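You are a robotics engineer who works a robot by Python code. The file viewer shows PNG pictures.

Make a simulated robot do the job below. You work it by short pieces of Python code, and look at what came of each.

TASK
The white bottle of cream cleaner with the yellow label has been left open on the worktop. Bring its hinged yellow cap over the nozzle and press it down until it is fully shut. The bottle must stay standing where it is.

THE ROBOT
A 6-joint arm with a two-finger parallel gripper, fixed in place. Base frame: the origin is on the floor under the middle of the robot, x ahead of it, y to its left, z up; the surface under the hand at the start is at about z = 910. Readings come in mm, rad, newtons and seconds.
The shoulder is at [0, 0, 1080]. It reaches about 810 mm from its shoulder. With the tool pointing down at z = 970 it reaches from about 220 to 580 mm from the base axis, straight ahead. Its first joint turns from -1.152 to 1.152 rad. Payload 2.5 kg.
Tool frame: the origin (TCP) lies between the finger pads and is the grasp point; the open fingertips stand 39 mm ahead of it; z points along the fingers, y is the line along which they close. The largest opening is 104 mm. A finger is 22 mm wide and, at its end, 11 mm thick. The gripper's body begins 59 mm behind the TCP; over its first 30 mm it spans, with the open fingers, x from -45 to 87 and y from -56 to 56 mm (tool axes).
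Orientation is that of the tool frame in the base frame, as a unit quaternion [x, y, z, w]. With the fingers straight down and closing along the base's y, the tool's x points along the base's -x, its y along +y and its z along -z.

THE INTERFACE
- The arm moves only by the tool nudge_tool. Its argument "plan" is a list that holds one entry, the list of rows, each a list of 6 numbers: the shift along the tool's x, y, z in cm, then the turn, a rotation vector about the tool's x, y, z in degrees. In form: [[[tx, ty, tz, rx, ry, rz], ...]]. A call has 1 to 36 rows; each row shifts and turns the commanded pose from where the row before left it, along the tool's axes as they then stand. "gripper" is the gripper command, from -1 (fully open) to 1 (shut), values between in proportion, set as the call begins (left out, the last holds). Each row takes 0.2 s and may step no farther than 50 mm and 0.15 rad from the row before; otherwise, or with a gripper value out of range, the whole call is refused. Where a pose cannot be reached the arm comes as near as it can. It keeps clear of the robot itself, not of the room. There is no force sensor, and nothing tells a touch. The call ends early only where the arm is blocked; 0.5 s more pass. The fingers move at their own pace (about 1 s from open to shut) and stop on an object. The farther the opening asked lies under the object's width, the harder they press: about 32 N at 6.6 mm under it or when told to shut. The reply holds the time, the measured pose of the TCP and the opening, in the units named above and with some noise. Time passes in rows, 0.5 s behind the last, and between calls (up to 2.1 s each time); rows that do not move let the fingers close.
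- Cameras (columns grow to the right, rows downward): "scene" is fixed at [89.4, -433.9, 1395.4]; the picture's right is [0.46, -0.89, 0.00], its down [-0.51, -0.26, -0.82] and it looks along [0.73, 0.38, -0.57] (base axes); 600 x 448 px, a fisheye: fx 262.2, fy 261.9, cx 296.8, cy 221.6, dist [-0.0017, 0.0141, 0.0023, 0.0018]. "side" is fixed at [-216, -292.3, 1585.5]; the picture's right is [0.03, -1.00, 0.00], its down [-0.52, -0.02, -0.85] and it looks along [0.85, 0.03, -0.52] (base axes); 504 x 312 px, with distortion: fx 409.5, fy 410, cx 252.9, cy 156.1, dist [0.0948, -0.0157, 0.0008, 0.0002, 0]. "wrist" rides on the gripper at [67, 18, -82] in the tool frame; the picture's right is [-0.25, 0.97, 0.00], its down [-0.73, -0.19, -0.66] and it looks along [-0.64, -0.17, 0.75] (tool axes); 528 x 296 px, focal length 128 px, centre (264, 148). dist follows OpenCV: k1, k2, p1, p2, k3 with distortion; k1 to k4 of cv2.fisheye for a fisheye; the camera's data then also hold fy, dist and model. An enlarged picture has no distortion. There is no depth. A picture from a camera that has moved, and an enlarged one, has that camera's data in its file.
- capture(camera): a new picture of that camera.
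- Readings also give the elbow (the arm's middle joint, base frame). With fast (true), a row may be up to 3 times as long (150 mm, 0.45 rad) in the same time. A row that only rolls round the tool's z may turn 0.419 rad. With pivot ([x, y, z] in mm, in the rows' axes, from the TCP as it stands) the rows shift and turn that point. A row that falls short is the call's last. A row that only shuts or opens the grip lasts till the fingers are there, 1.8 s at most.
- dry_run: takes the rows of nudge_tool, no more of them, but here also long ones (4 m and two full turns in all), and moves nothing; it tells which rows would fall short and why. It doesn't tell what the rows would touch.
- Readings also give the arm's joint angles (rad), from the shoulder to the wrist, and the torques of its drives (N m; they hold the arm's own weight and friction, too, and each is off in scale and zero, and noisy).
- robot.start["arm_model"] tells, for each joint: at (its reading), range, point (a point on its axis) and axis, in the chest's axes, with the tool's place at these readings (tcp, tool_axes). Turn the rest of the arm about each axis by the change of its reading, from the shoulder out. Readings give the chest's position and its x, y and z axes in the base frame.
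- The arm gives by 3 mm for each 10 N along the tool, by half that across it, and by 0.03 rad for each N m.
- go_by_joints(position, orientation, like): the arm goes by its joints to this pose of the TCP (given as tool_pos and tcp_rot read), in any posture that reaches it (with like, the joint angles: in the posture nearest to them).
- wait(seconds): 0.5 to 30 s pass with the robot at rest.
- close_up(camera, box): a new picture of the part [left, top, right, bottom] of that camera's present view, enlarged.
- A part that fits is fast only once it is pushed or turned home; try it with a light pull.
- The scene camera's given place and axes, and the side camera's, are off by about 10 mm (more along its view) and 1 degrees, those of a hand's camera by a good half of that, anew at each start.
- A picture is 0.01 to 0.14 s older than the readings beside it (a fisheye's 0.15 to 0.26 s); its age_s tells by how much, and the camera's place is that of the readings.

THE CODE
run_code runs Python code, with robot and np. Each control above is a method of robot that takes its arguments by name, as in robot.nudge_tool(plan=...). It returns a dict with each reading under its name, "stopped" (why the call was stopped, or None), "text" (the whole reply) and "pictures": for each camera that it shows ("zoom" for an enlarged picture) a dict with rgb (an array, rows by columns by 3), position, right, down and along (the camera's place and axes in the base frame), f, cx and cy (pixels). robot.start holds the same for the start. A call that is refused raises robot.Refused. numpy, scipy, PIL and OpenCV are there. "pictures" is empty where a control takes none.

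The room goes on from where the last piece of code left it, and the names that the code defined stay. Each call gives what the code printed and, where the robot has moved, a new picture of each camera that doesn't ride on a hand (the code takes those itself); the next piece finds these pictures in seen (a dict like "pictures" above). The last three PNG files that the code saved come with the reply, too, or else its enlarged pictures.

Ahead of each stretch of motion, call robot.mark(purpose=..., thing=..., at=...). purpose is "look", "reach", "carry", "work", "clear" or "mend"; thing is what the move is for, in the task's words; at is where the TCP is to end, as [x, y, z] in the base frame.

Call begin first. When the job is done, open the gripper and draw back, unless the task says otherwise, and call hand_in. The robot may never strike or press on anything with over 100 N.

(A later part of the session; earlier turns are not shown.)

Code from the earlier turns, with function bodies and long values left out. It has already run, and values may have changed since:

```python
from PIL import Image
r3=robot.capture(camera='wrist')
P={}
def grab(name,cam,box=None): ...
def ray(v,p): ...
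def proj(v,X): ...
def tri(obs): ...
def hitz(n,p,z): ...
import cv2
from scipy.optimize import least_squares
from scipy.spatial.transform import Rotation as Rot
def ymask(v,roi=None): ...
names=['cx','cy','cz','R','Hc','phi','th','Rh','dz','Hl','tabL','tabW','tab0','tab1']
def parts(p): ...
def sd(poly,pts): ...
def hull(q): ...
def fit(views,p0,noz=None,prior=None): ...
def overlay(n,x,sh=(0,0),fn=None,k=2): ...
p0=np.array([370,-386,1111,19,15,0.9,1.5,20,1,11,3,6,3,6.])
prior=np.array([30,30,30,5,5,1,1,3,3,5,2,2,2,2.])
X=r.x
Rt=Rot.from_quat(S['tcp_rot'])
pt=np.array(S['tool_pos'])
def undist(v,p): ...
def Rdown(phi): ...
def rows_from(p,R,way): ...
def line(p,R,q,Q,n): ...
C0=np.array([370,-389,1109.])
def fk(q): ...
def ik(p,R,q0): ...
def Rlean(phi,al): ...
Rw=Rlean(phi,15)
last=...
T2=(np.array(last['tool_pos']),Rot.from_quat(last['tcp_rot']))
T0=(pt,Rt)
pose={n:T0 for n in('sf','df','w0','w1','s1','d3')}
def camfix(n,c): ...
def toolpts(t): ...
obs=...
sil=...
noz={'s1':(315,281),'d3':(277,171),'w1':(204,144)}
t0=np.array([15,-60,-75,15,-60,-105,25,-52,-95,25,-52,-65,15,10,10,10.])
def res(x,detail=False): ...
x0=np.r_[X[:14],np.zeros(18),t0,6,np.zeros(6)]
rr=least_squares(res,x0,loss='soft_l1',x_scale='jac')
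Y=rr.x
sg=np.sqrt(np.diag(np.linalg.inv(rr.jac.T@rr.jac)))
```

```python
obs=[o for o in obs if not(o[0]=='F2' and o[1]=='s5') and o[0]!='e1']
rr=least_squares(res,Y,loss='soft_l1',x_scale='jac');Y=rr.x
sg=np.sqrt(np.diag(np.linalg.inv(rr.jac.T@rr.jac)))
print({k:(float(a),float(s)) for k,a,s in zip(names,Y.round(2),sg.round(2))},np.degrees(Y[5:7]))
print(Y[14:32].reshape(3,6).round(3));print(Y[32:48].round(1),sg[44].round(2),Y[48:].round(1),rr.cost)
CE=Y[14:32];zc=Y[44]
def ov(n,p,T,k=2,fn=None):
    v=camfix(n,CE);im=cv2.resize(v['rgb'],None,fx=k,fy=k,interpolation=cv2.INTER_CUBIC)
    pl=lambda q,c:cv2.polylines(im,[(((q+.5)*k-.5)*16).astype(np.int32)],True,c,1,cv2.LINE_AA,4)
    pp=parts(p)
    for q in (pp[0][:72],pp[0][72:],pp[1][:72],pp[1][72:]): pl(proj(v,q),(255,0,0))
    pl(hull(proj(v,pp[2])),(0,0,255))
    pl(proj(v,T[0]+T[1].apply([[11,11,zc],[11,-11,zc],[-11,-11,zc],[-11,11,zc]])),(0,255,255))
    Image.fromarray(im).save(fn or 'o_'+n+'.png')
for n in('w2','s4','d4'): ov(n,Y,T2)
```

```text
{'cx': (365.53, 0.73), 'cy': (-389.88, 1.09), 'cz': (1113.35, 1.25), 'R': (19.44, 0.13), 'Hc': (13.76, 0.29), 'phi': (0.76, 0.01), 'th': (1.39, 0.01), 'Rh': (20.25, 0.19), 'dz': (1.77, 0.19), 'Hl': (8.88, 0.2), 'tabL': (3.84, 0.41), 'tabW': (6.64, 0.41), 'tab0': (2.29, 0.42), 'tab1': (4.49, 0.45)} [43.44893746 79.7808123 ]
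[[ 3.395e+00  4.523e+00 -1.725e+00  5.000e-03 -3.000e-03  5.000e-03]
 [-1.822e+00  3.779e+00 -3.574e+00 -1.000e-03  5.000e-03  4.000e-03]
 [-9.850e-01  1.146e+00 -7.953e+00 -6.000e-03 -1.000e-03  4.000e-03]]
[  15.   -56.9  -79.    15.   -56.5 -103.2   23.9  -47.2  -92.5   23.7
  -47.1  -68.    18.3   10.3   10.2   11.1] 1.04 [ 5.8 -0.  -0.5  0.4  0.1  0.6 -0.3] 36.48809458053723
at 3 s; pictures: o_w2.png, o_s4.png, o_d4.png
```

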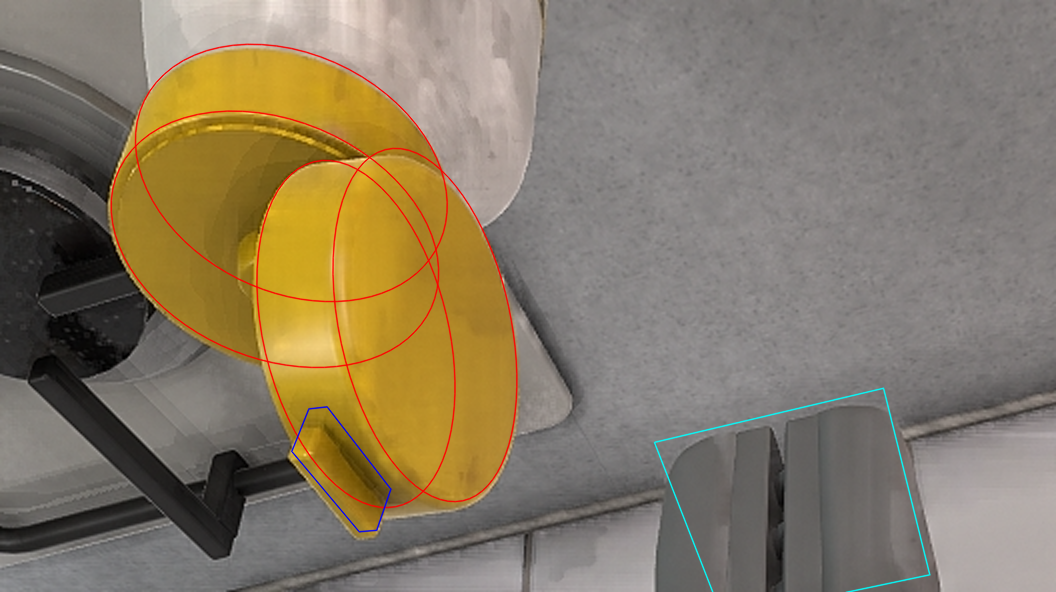

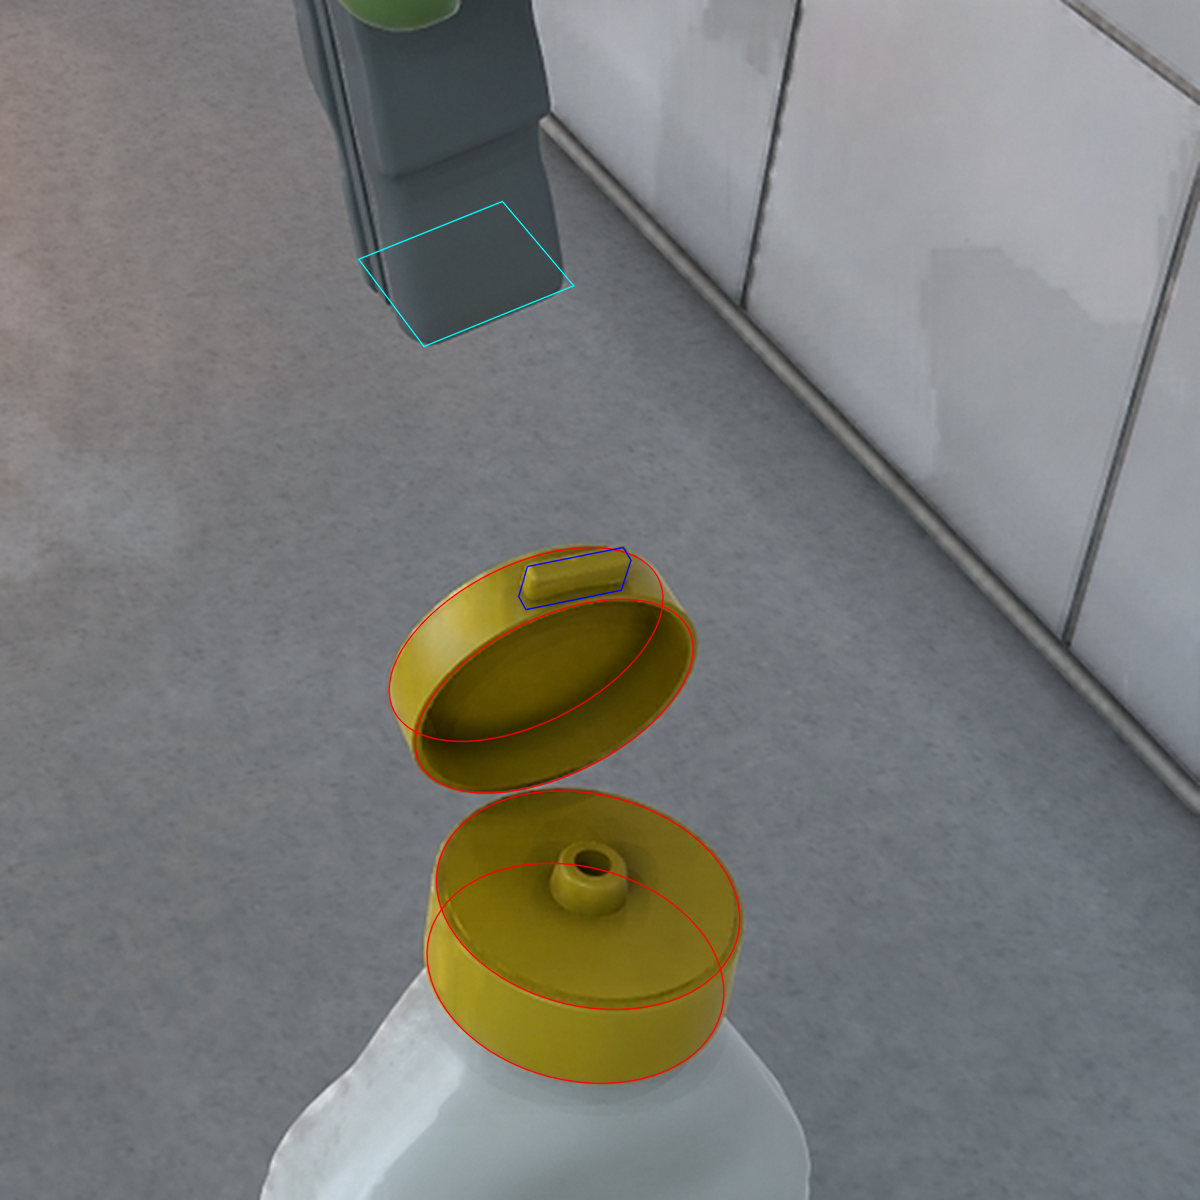

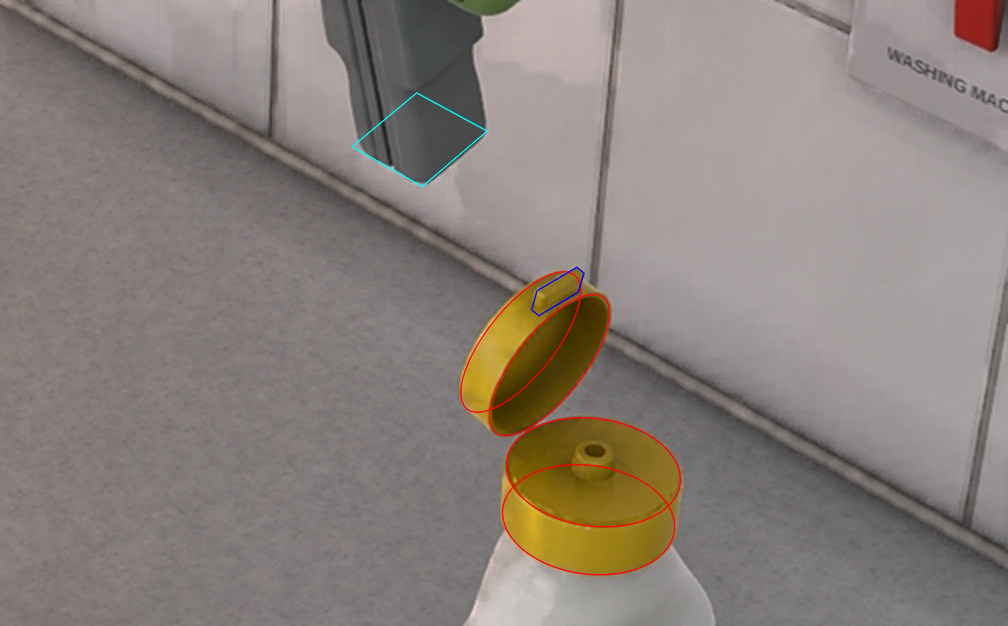

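```python
C=Y[:3].copy();ph=Y[5];b=np.array([np.cos(ph),np.sin(ph),0]);f=-b;z=np.array([0,0,1.]);sd_=np.cross(z,f)
H=C+20.25*b+1.8*z
Kt=np.array([8.5,-10.3,18.3])
def K(th,s=30,h=7.5):
    t=np.radians(th);return H+s*(f*np.cos(t)+z*np.sin(t))+h*(-f*np.sin(t)+z*np.cos(t))
pm=np.array(last['tool_pos'])
k0=pm+Rw.apply(Kt)
print('K now',(k0-C)@np.c_[b,sd_,z])
k3=K(80)+4*b;k2=k3+12*b+0*z;k1=k0-12*z-2*b
ts=[.1,.28,.5,.7,.87,1]
ks=[(1-t)**3*k0+3*t*(1-t)**2*k1+3*t*t*(1-t)*k2+t**3*k3 for t in ts]+[K(a) for a in (80,74,68,62,56,52,50)]
print(np.round([(k-C)@np.c_[b,sd_,z] for k in ks],1))
way=[(k-Rw.apply(Kt),Rw) for k in ks]
rowsA=rows_from(pm,Rw,way[:6]);rowsB=rows_from(way[5][0],Rw,way[6:])
d=robot.dry_run(plan=[rowsA+rowsB])['text'];print(d)
if 'every row' in d:
    robot.mark(purpose='work',thing='hinged yellow cap: swing it over the nozzle',at=way[-1][0].round(1).tolist())
    last=robot.nudge_tool(plan=[rowsA+rowsB]);print(last['text'],way[-1][0])
    aim=way[-1][0]
    T3=(np.array(last['tool_pos']),Rot.from_quat(last['tcp_rot']))
    grab('s6','scene',[310,230,390,310]);grab('d6','side',[290,180,335,228]);grab('w6','wrist',[215,85,315,141])
    pY=Y[:14].copy();pY[6]=np.radians(50)
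    for n in('s6','d6','w6'): ov(n,pY,T3,k=2)
```

```text
K now [52.21279985 -2.8992461  54.67805102]
[[51.3 -2.8 51.1]
 [48.4 -2.3 45.2]
 [43.1 -1.4 39.2]
 [36.9 -0.6 35.1]
 [31.1 -0.1 33.1]
 [26.4 -0.  32.6]
 [22.4 -0.  32.6]
 [19.2 -0.  32.7]
 [16.   0.  32.4]
 [12.8  0.  31.8]
 [ 9.7  0.  30.9]
 [ 7.7 -0.  30.1]
 [ 6.7  0.  29.6]]
every row is in reach
t: 5.5
tool_pos: [382.7, -380.0, 1164.5]
tcp_rot: [0.39, 0.911, -0.052, 0.12]
gripper_width: 0.2
joint angles: [0.78, 0.625, 0.0, 0.92, -0.482, 1.592, -0.442]
joint torques: [-0.75, -11.44, -0.09, -3.94, -0.15, -0.29, 0.03]
elbow: [152.2, -149.0, 1331.4]
joints allow a turn about the tool's z of: [3.316, -2.443]
chest position: [0.5, 0.1, 1079.5]
chest axes: [[1.0, 0.0, 0.0], [0.0, 1.0, 0.0], [0.0, 0.0, 1.0]] [ 380.26060589 -380.6962763  1162.82418934]
s6 {'position': array([  89.3, -434. , 1395.4]), 'right': array([ 0.4582, -0.8888,  0.    ]), 'down': array([-0.5089, -0.2624, -0.8198]), 'along': array([ 0.7287,  0.3757, -0.5726]), 'f': 1782.3, 'cx': -89.7, 'cy': -55.7, 'age_s': 0.173} (600, 600, 3)
d6 {'position': array([-216. , -292.3, 1585.5]), 'right': array([ 0.032 , -0.9995,  0.    ]), 'down': array([-0.5231, -0.0167, -0.8521]), 'along': array([ 0.8517,  0.0272, -0.5234]), 'f': 2679.9, 'cx': -136.5, 'cy': -155.4, 'age_s': 0.093} (313, 504, 3)
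w6 {'position': array([ 334.4, -305.3, 1226.2]), 'right': array([0.8693, 0.49  , 0.0642]), 'down': array([ 0.2314, -0.5184,  0.8232]), 'along': array([ 0.4366, -0.7008, -0.5641]), 'f': 675.3, 'cx': 258.7, 'cy': 332.8, 'age_s': 0.101} (296, 528, 3)
at 5 s; pictures: scene, side, o_s6.png, o_d6.png, o_w6.png
```

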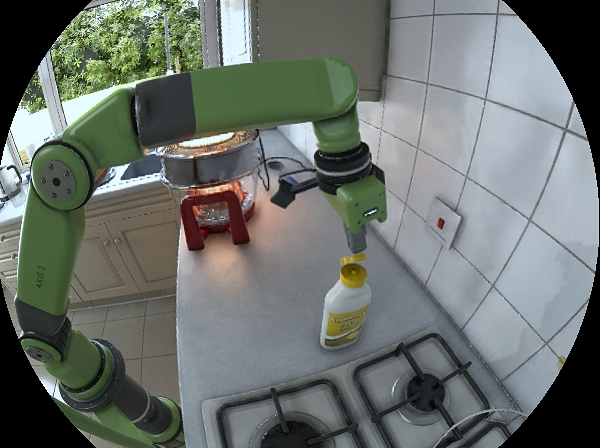

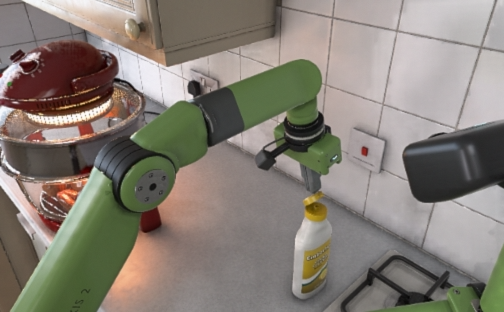

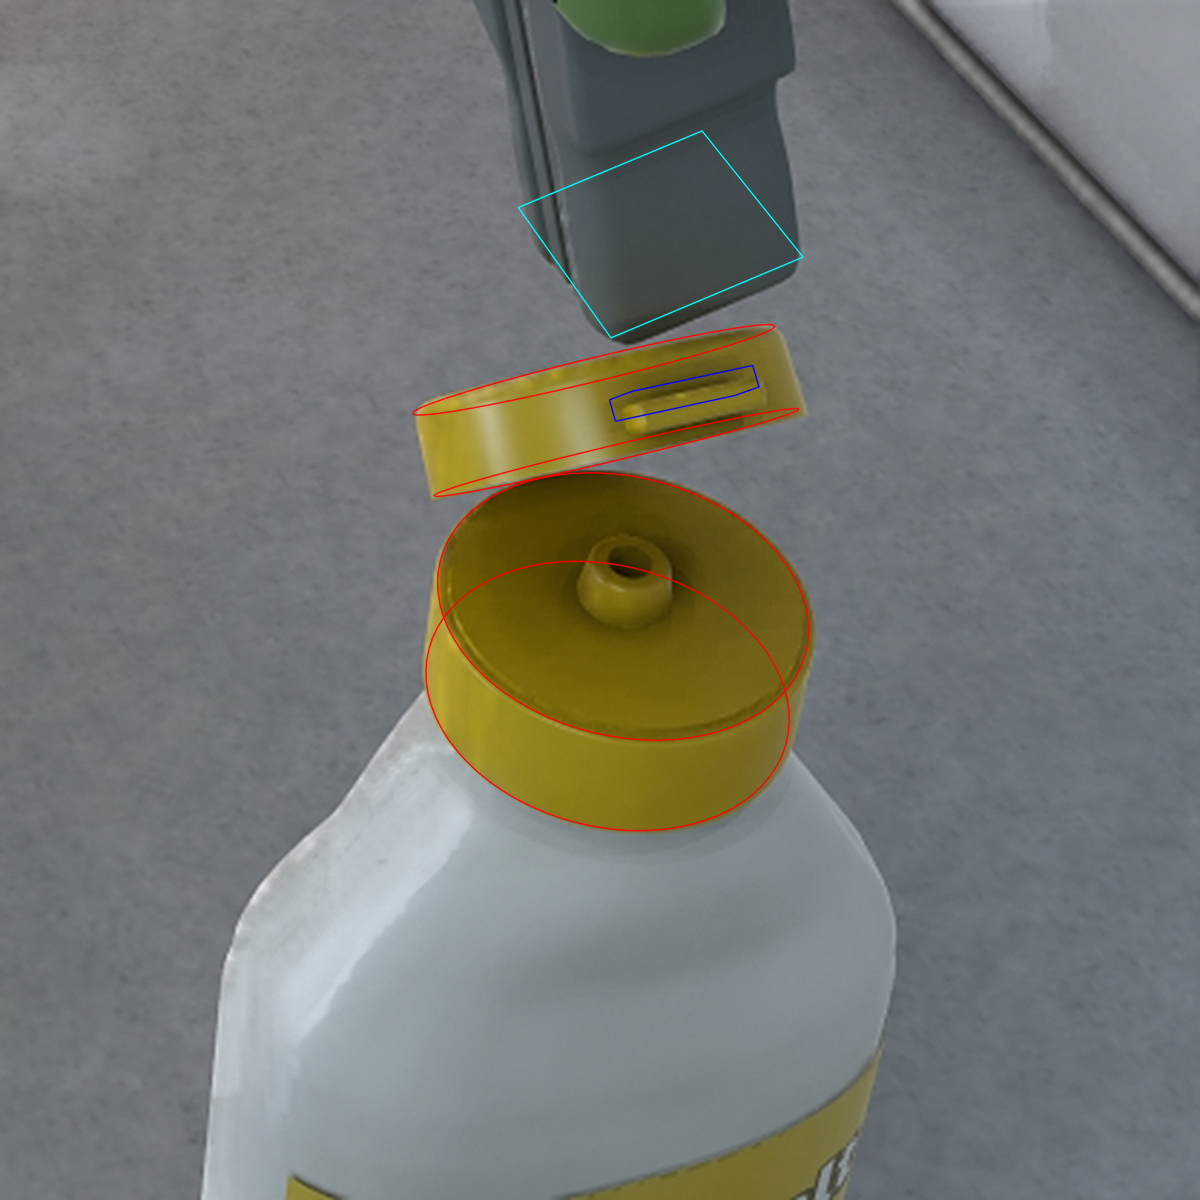

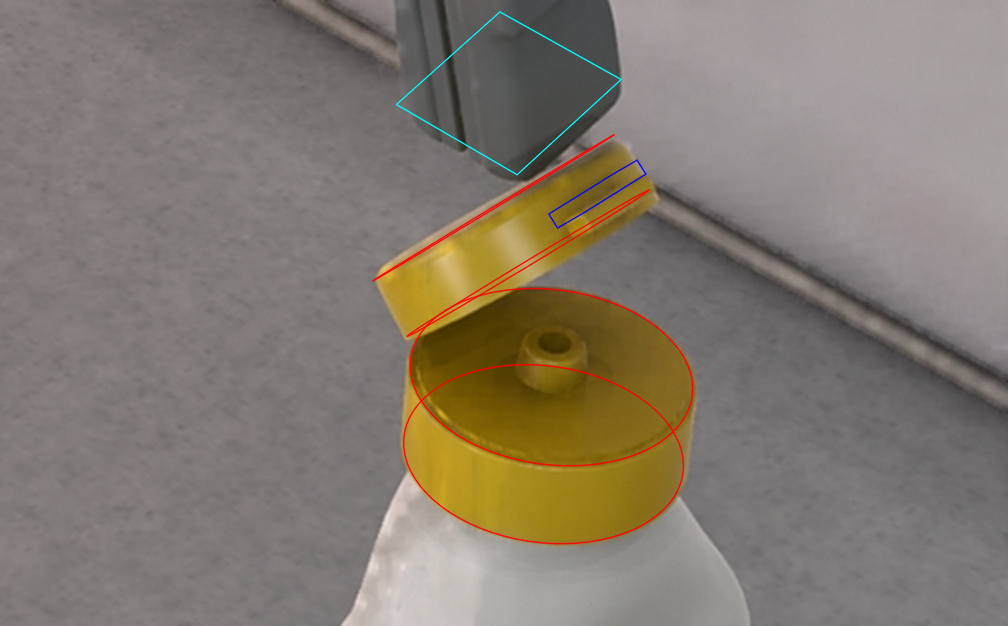

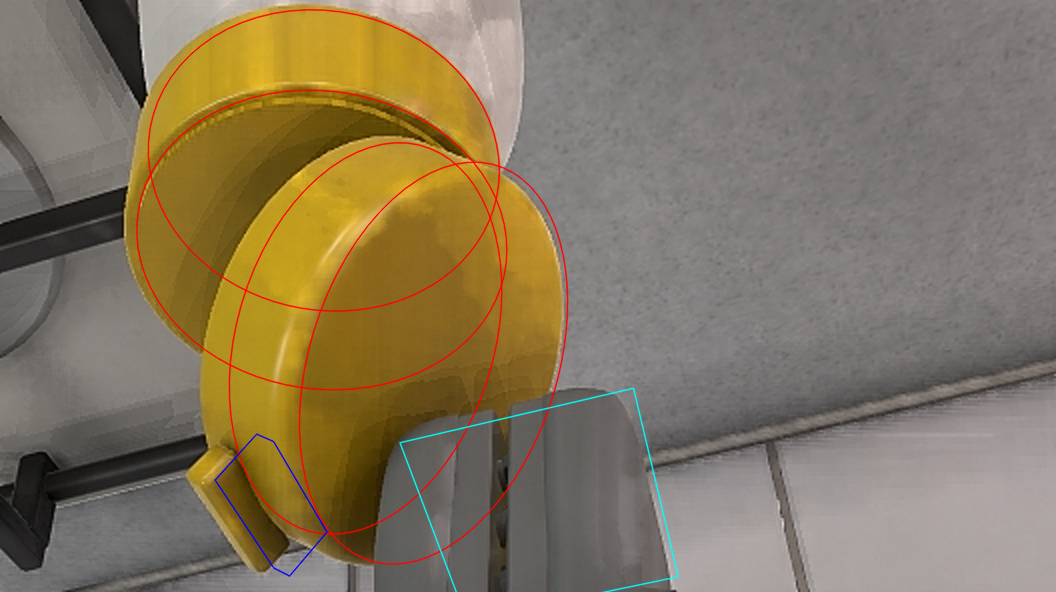

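```python
ks=[K(a) for a in (47,41,34,27,20,14,8,4)]
kf=K(4);ks+= [np.r_[kf[:2],K(0)[2]-dz] for dz in (0.5,3,5,5)]
print(np.round([(k-C)@np.c_[b,sd_,z] for k in ks],1))
way=[(k-Rw.apply(Kt),Rw) for k in ks]
rows=rows_from(aim,Rw,way)
robot.mark(purpose='work',thing='hinged yellow cap: press it down shut',at=way[-1][0].round(1).tolist())
tq0=np.array(last['joint torques'])
last=robot.nudge_tool(plan=[rows]);aim=way[-1][0];print(last['text'],aim)
T4=(np.array(last['tool_pos']),Rot.from_quat(last['tcp_rot']))
grab('s7','scene',[310,230,390,310]);grab('d7','side',[290,180,335,228]);grab('w7','wrist',[215,85,315,141])
```

```text
[[ 5.3 -0.  28.9]
 [ 2.5 -0.  27.1]
 [-0.4 -0.  24.8]
 [-3.1  0.  22.1]
 [-5.4  0.  19.1]
 [-7.  -0.  16.3]
 [-8.4  0.  13.4]
 [-9.2 -0.  11.4]
 [-9.2 -0.   8.8]
 [-9.2 -0.   6.3]
 [-9.2 -0.   4.3]
 [-9.2 -0.   4.3]]
t: 7.9
tool_pos: [370.9, -391.3, 1146.7]
tcp_rot: [0.391, 0.911, -0.052, 0.123]
gripper_width: 0.2
joint angles: [0.812, 0.614, 0.0, 1.005, -0.429, 1.489, -0.433]
joint torques: [-0.24, -3.1, -0.1, 0.64, -0.39, -0.04, 0.02]
elbow: [147.5, -156.5, 1335.1]
joints allow a turn about the tool's z of: [3.316, -2.443]
chest position: [0.3, 0.3, 1079.5]
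chest axes: [[1.0, 0.0, 0.0002], [0.0, 1.0, -0.0002], [-0.0002, 0.0002, 1.0]] [ 368.74248453 -391.60707273 1137.52194898]
s7 {'position': array([  89.1, -433.7, 1395.5]), 'right': array([ 4.582e-01, -8.888e-01,  2.000e-04]), 'down': array([-0.5088, -0.2625, -0.8199]), 'along': array([ 0.7288,  0.3755, -0.5725]), 'f': 1782.3, 'cx': -89.7, 'cy': -55.7, 'age_s': 0.165} (600, 600, 3)
d7 {'position': array([-216. , -292.3, 1585.5]), 'right': array([ 0.032 , -0.9995,  0.    ]), 'down': array([-0.5231, -0.0167, -0.8521]), 'along': array([ 0.8517,  0.0272, -0.5234]), 'f': 2679.9, 'cx': -136.5, 'cy': -155.4, 'age_s': 0.086} (313, 504, 3)
w7 {'position': array([ 323.9, -316.2, 1208.3]), 'right': array([0.8693, 0.4895, 0.069 ]), 'down': array([ 0.2245, -0.5153,  0.8271]), 'along': array([ 0.4404, -0.7035, -0.5578]), 'f': 675.3, 'cx': 258.7, 'cy': 332.8, 'age_s': 0.093} (296, 528, 3)
at 8 s; pictures: scene, side, s7.png, d7.png, w7.png
```

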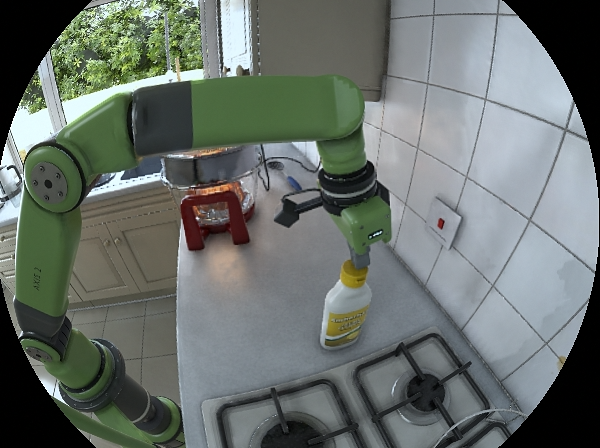

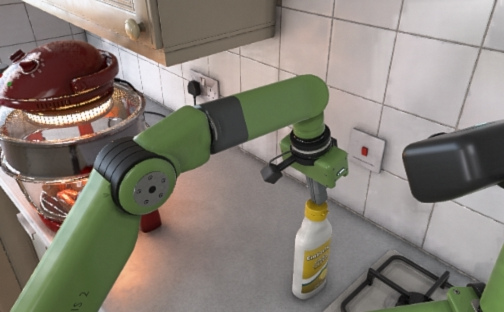

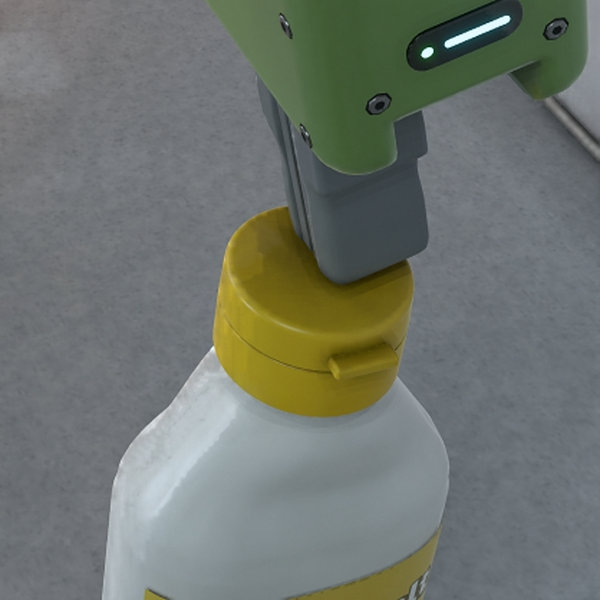

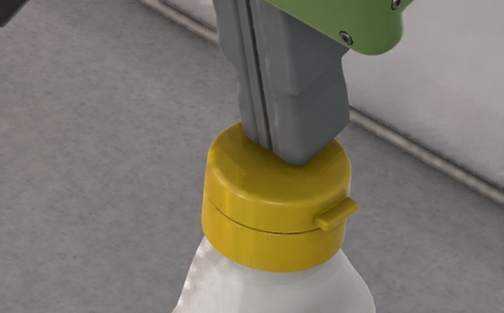

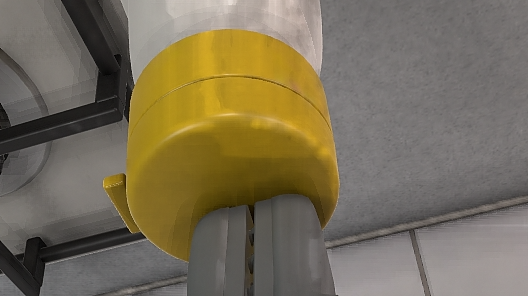

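```python
grab('s8','scene',[333,252,375,294]);grab('w8','wrist',[230,88,284,120])
pY=Y[:14].copy();pY[6]=0
ov('s8',pY,T4,k=1)
```

```text
s8 {'position': array([  89.1, -433.7, 1395.5]), 'right': array([ 4.582e-01, -8.888e-01,  2.000e-04]), 'down': array([-0.5088, -0.2625, -0.8199]), 'along': array([ 0.7288,  0.3755, -0.5725]), 'f': 2238.2, 'cx': -209.9, 'cy': -159.1, 'age_s': 0.165} (600, 600, 3)
w8 {'position': array([ 323.9, -316.2, 1208.3]), 'right': array([0.8693, 0.4895, 0.069 ]), 'down': array([ 0.2245, -0.5153,  0.8271]), 'along': array([ 0.4404, -0.7035, -0.5578]), 'f': 1183.0, 'cx': 328.8, 'cy': 555.0, 'age_s': 0.093} (296, 528, 3)
at 8 s; pictures: s8.png, w8.png, o_s8.png
```

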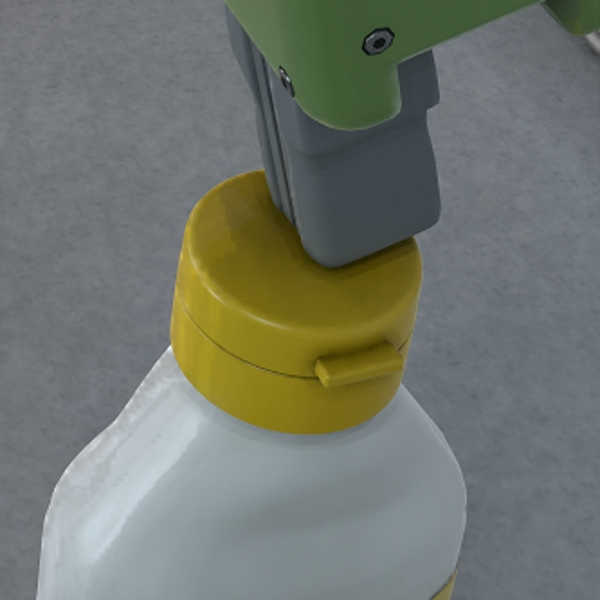

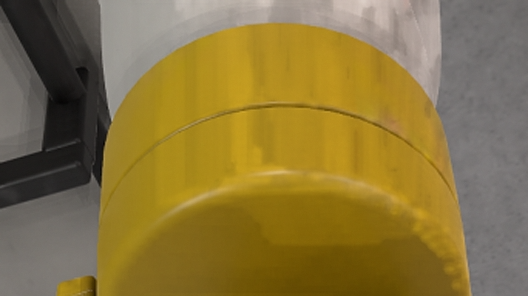

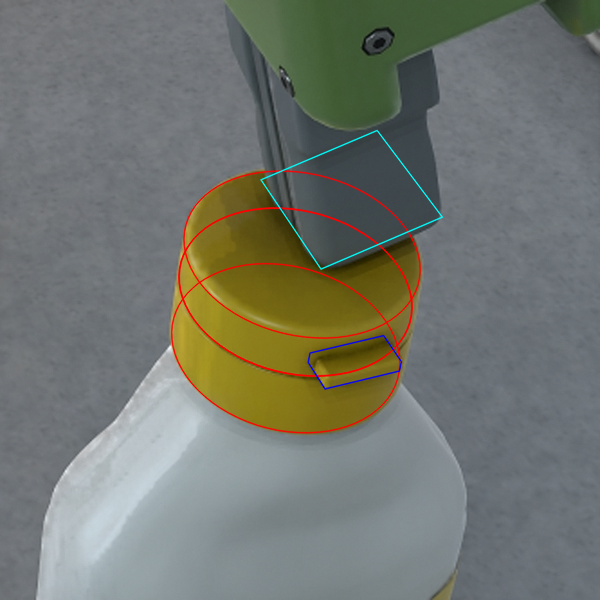

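```python
back=-sd_*np.sign(sd_@np.array([.7,-.7,0]))
pts=[aim+z*h+back*o for h,o in ((4,0),(11,0),(21,1),(32,4),(42,9))]
way=[(p,Rw) for p in pts]
rows=rows_from(aim,Rw,way)
robot.mark(purpose='clear',thing='hinged yellow cap',at=pts[-1].round(1).tolist())
last=robot.nudge_tool(plan=[rows]);aim=pts[-1];print(last['text'],aim)
grab('s9','scene',[333,252,375,294]);grab('d9','side',[290,185,340,228]);grab('w9','wrist',[225,70,305,125])
```

```text
t: 9.4
tool_pos: [364.3, -384.3, 1180.0]
tcp_rot: [0.39, 0.911, -0.051, 0.12]
gripper_width: 0.2
joint angles: [0.812, 0.597, 0.0, 0.913, -0.492, 1.641, -0.494]
joint torques: [-0.78, -11.21, -0.23, -3.73, -0.13, -0.26, 0.03]
elbow: [143.2, -149.6, 1339.0]
joints allow a turn about the tool's z of: [3.491, -2.443]
chest position: [0.5, 0.1, 1079.5]
chest axes: [[1.0, 0.0, 0.0], [0.0, 1.0, 0.0], [0.0, 0.0, 1.0]] [ 362.55311395 -385.07318477 1179.52194898]
s9 {'position': array([  89.3, -434. , 1395.4]), 'right': array([ 0.4582, -0.8888,  0.    ]), 'down': array([-0.5089, -0.2624, -0.8198]), 'along': array([ 0.7287,  0.3757, -0.5726]), 'f': 2238.2, 'cx': -209.9, 'cy': -159.1, 'age_s': 0.171} (600, 600, 3)
d9 {'position': array([-216. , -292.3, 1585.5]), 'right': array([ 0.032 , -0.9995,  0.    ]), 'down': array([-0.5231, -0.0167, -0.8521]), 'along': array([ 0.8517,  0.0272, -0.5234]), 'f': 2992.0, 'cx': -199.7, 'cy': -209.8, 'age_s': 0.091} (313, 504, 3)
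w9 {'position': array([ 317.6, -310.2, 1240.8]), 'right': array([0.8692, 0.4902, 0.0652]), 'down': array([ 0.2308, -0.5188,  0.8231]), 'along': array([ 0.4374, -0.7003, -0.5641]), 'f': 688.3, 'cx': 258.6, 'cy': 419.8, 'age_s': 0.099} (296, 528, 3)
at 9 s; pictures: scene, side, s9.png, d9.png, w9.png
```

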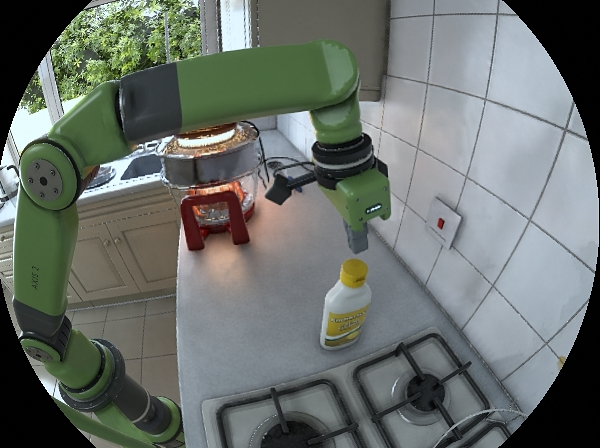

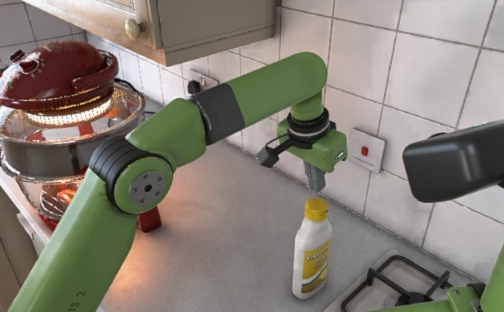

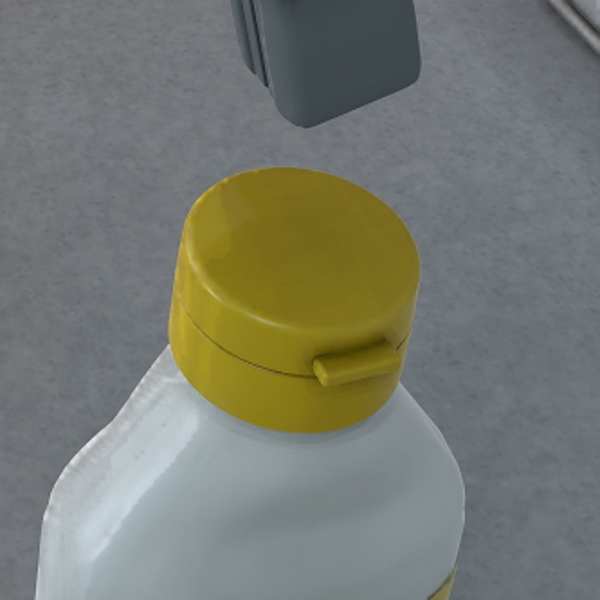

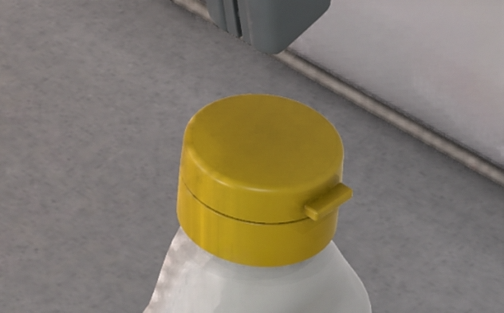

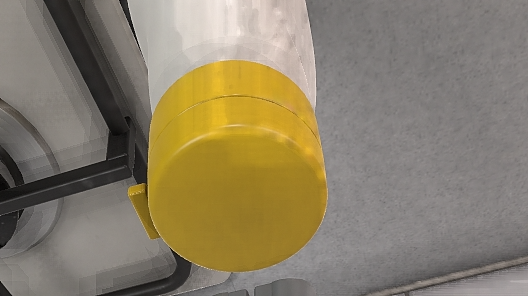

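```python
goal=aim+60*z+80*back+25*b
way=line(aim,Rw,goal,Rw,6);rows=rows_from(aim,Rw,way)
d=robot.dry_run(plan=[rows])['text'];print(goal,d)
if 'every row' in d:
    robot.mark(purpose='clear',thing='bottle of cream cleaner',at=goal.round(1).tolist())
    last=robot.nudge_tool(plan=[rows],gripper=-1);print(last['text'])
    grab('s10','scene',[290,230,410,360]);grab('s11','scene',[333,252,375,294])
```

```text
[ 325.68617537 -309.80148465 1239.52194898] every row is in reach
t: 11.2
tool_pos: [326.8, -308.2, 1240.6]
tcp_rot: [0.391, 0.911, -0.053, 0.121]
gripper_width: 103.9
joint angles: [0.749, 0.318, 0.0, 1.147, -0.532, 1.695, -0.452]
joint torques: [-1.04, -8.61, -0.14, -3.82, -0.2, -0.23, 0.01]
elbow: [97.0, -89.5, 1385.3]
joints allow a turn about the tool's z of: [3.316, -2.443]
chest position: [0.5, 0.1, 1079.5]
chest axes: [[1.0, 0.0, 0.0], [0.0, 1.0, 0.0], [0.0, 0.0, 1.0]]
s10 {'position': array([  89.3, -434. , 1395.4]), 'right': array([ 0.4582, -0.8888,  0.    ]), 'down': array([-0.5089, -0.2624, -0.8198]), 'along': array([ 0.7287,  0.3757, -0.5726]), 'f': 1008.3, 'cx': 56.1, 'cy': -32.3, 'age_s': 0.161} (600, 600, 3)
s11 {'position': array([  89.3, -434. , 1395.4]), 'right': array([ 0.4582, -0.8888,  0.    ]), 'down': array([-0.5089, -0.2624, -0.8198]), 'along': array([ 0.7287,  0.3757, -0.5726]), 'f': 2238.2, 'cx': -209.9, 'cy': -159.1, 'age_s': 0.161} (600, 600, 3)
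at 11 s; pictures: scene, side, s10.png, s11.png
```

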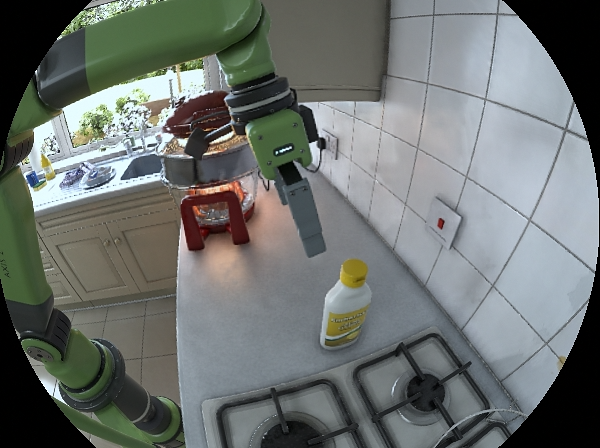

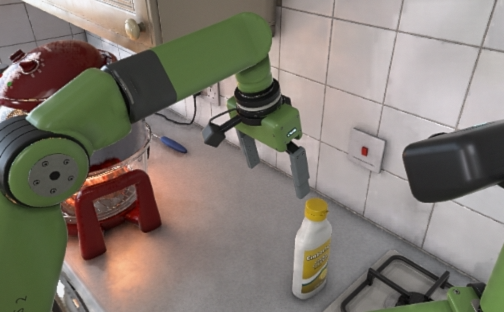

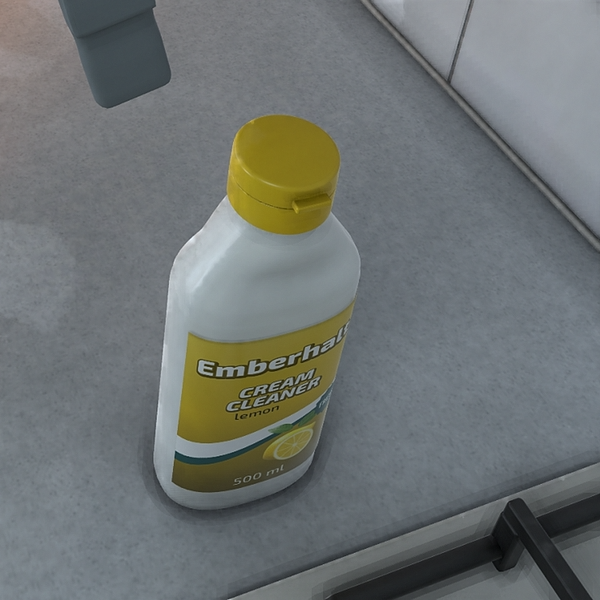

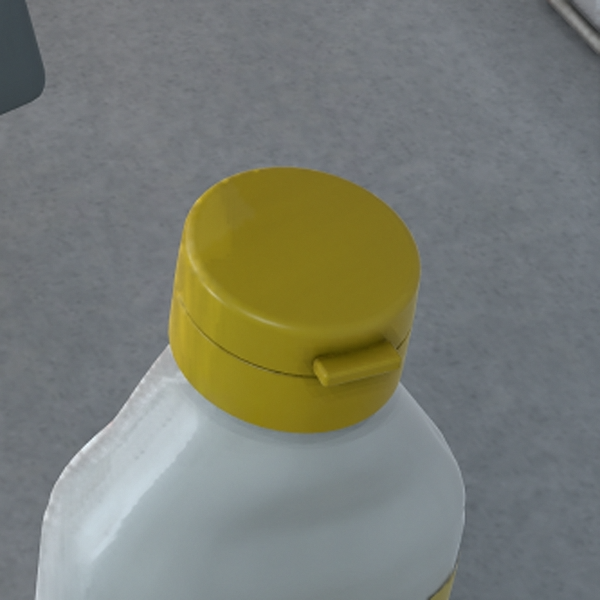

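Request:
hand_in()

```text
Handed in.
```

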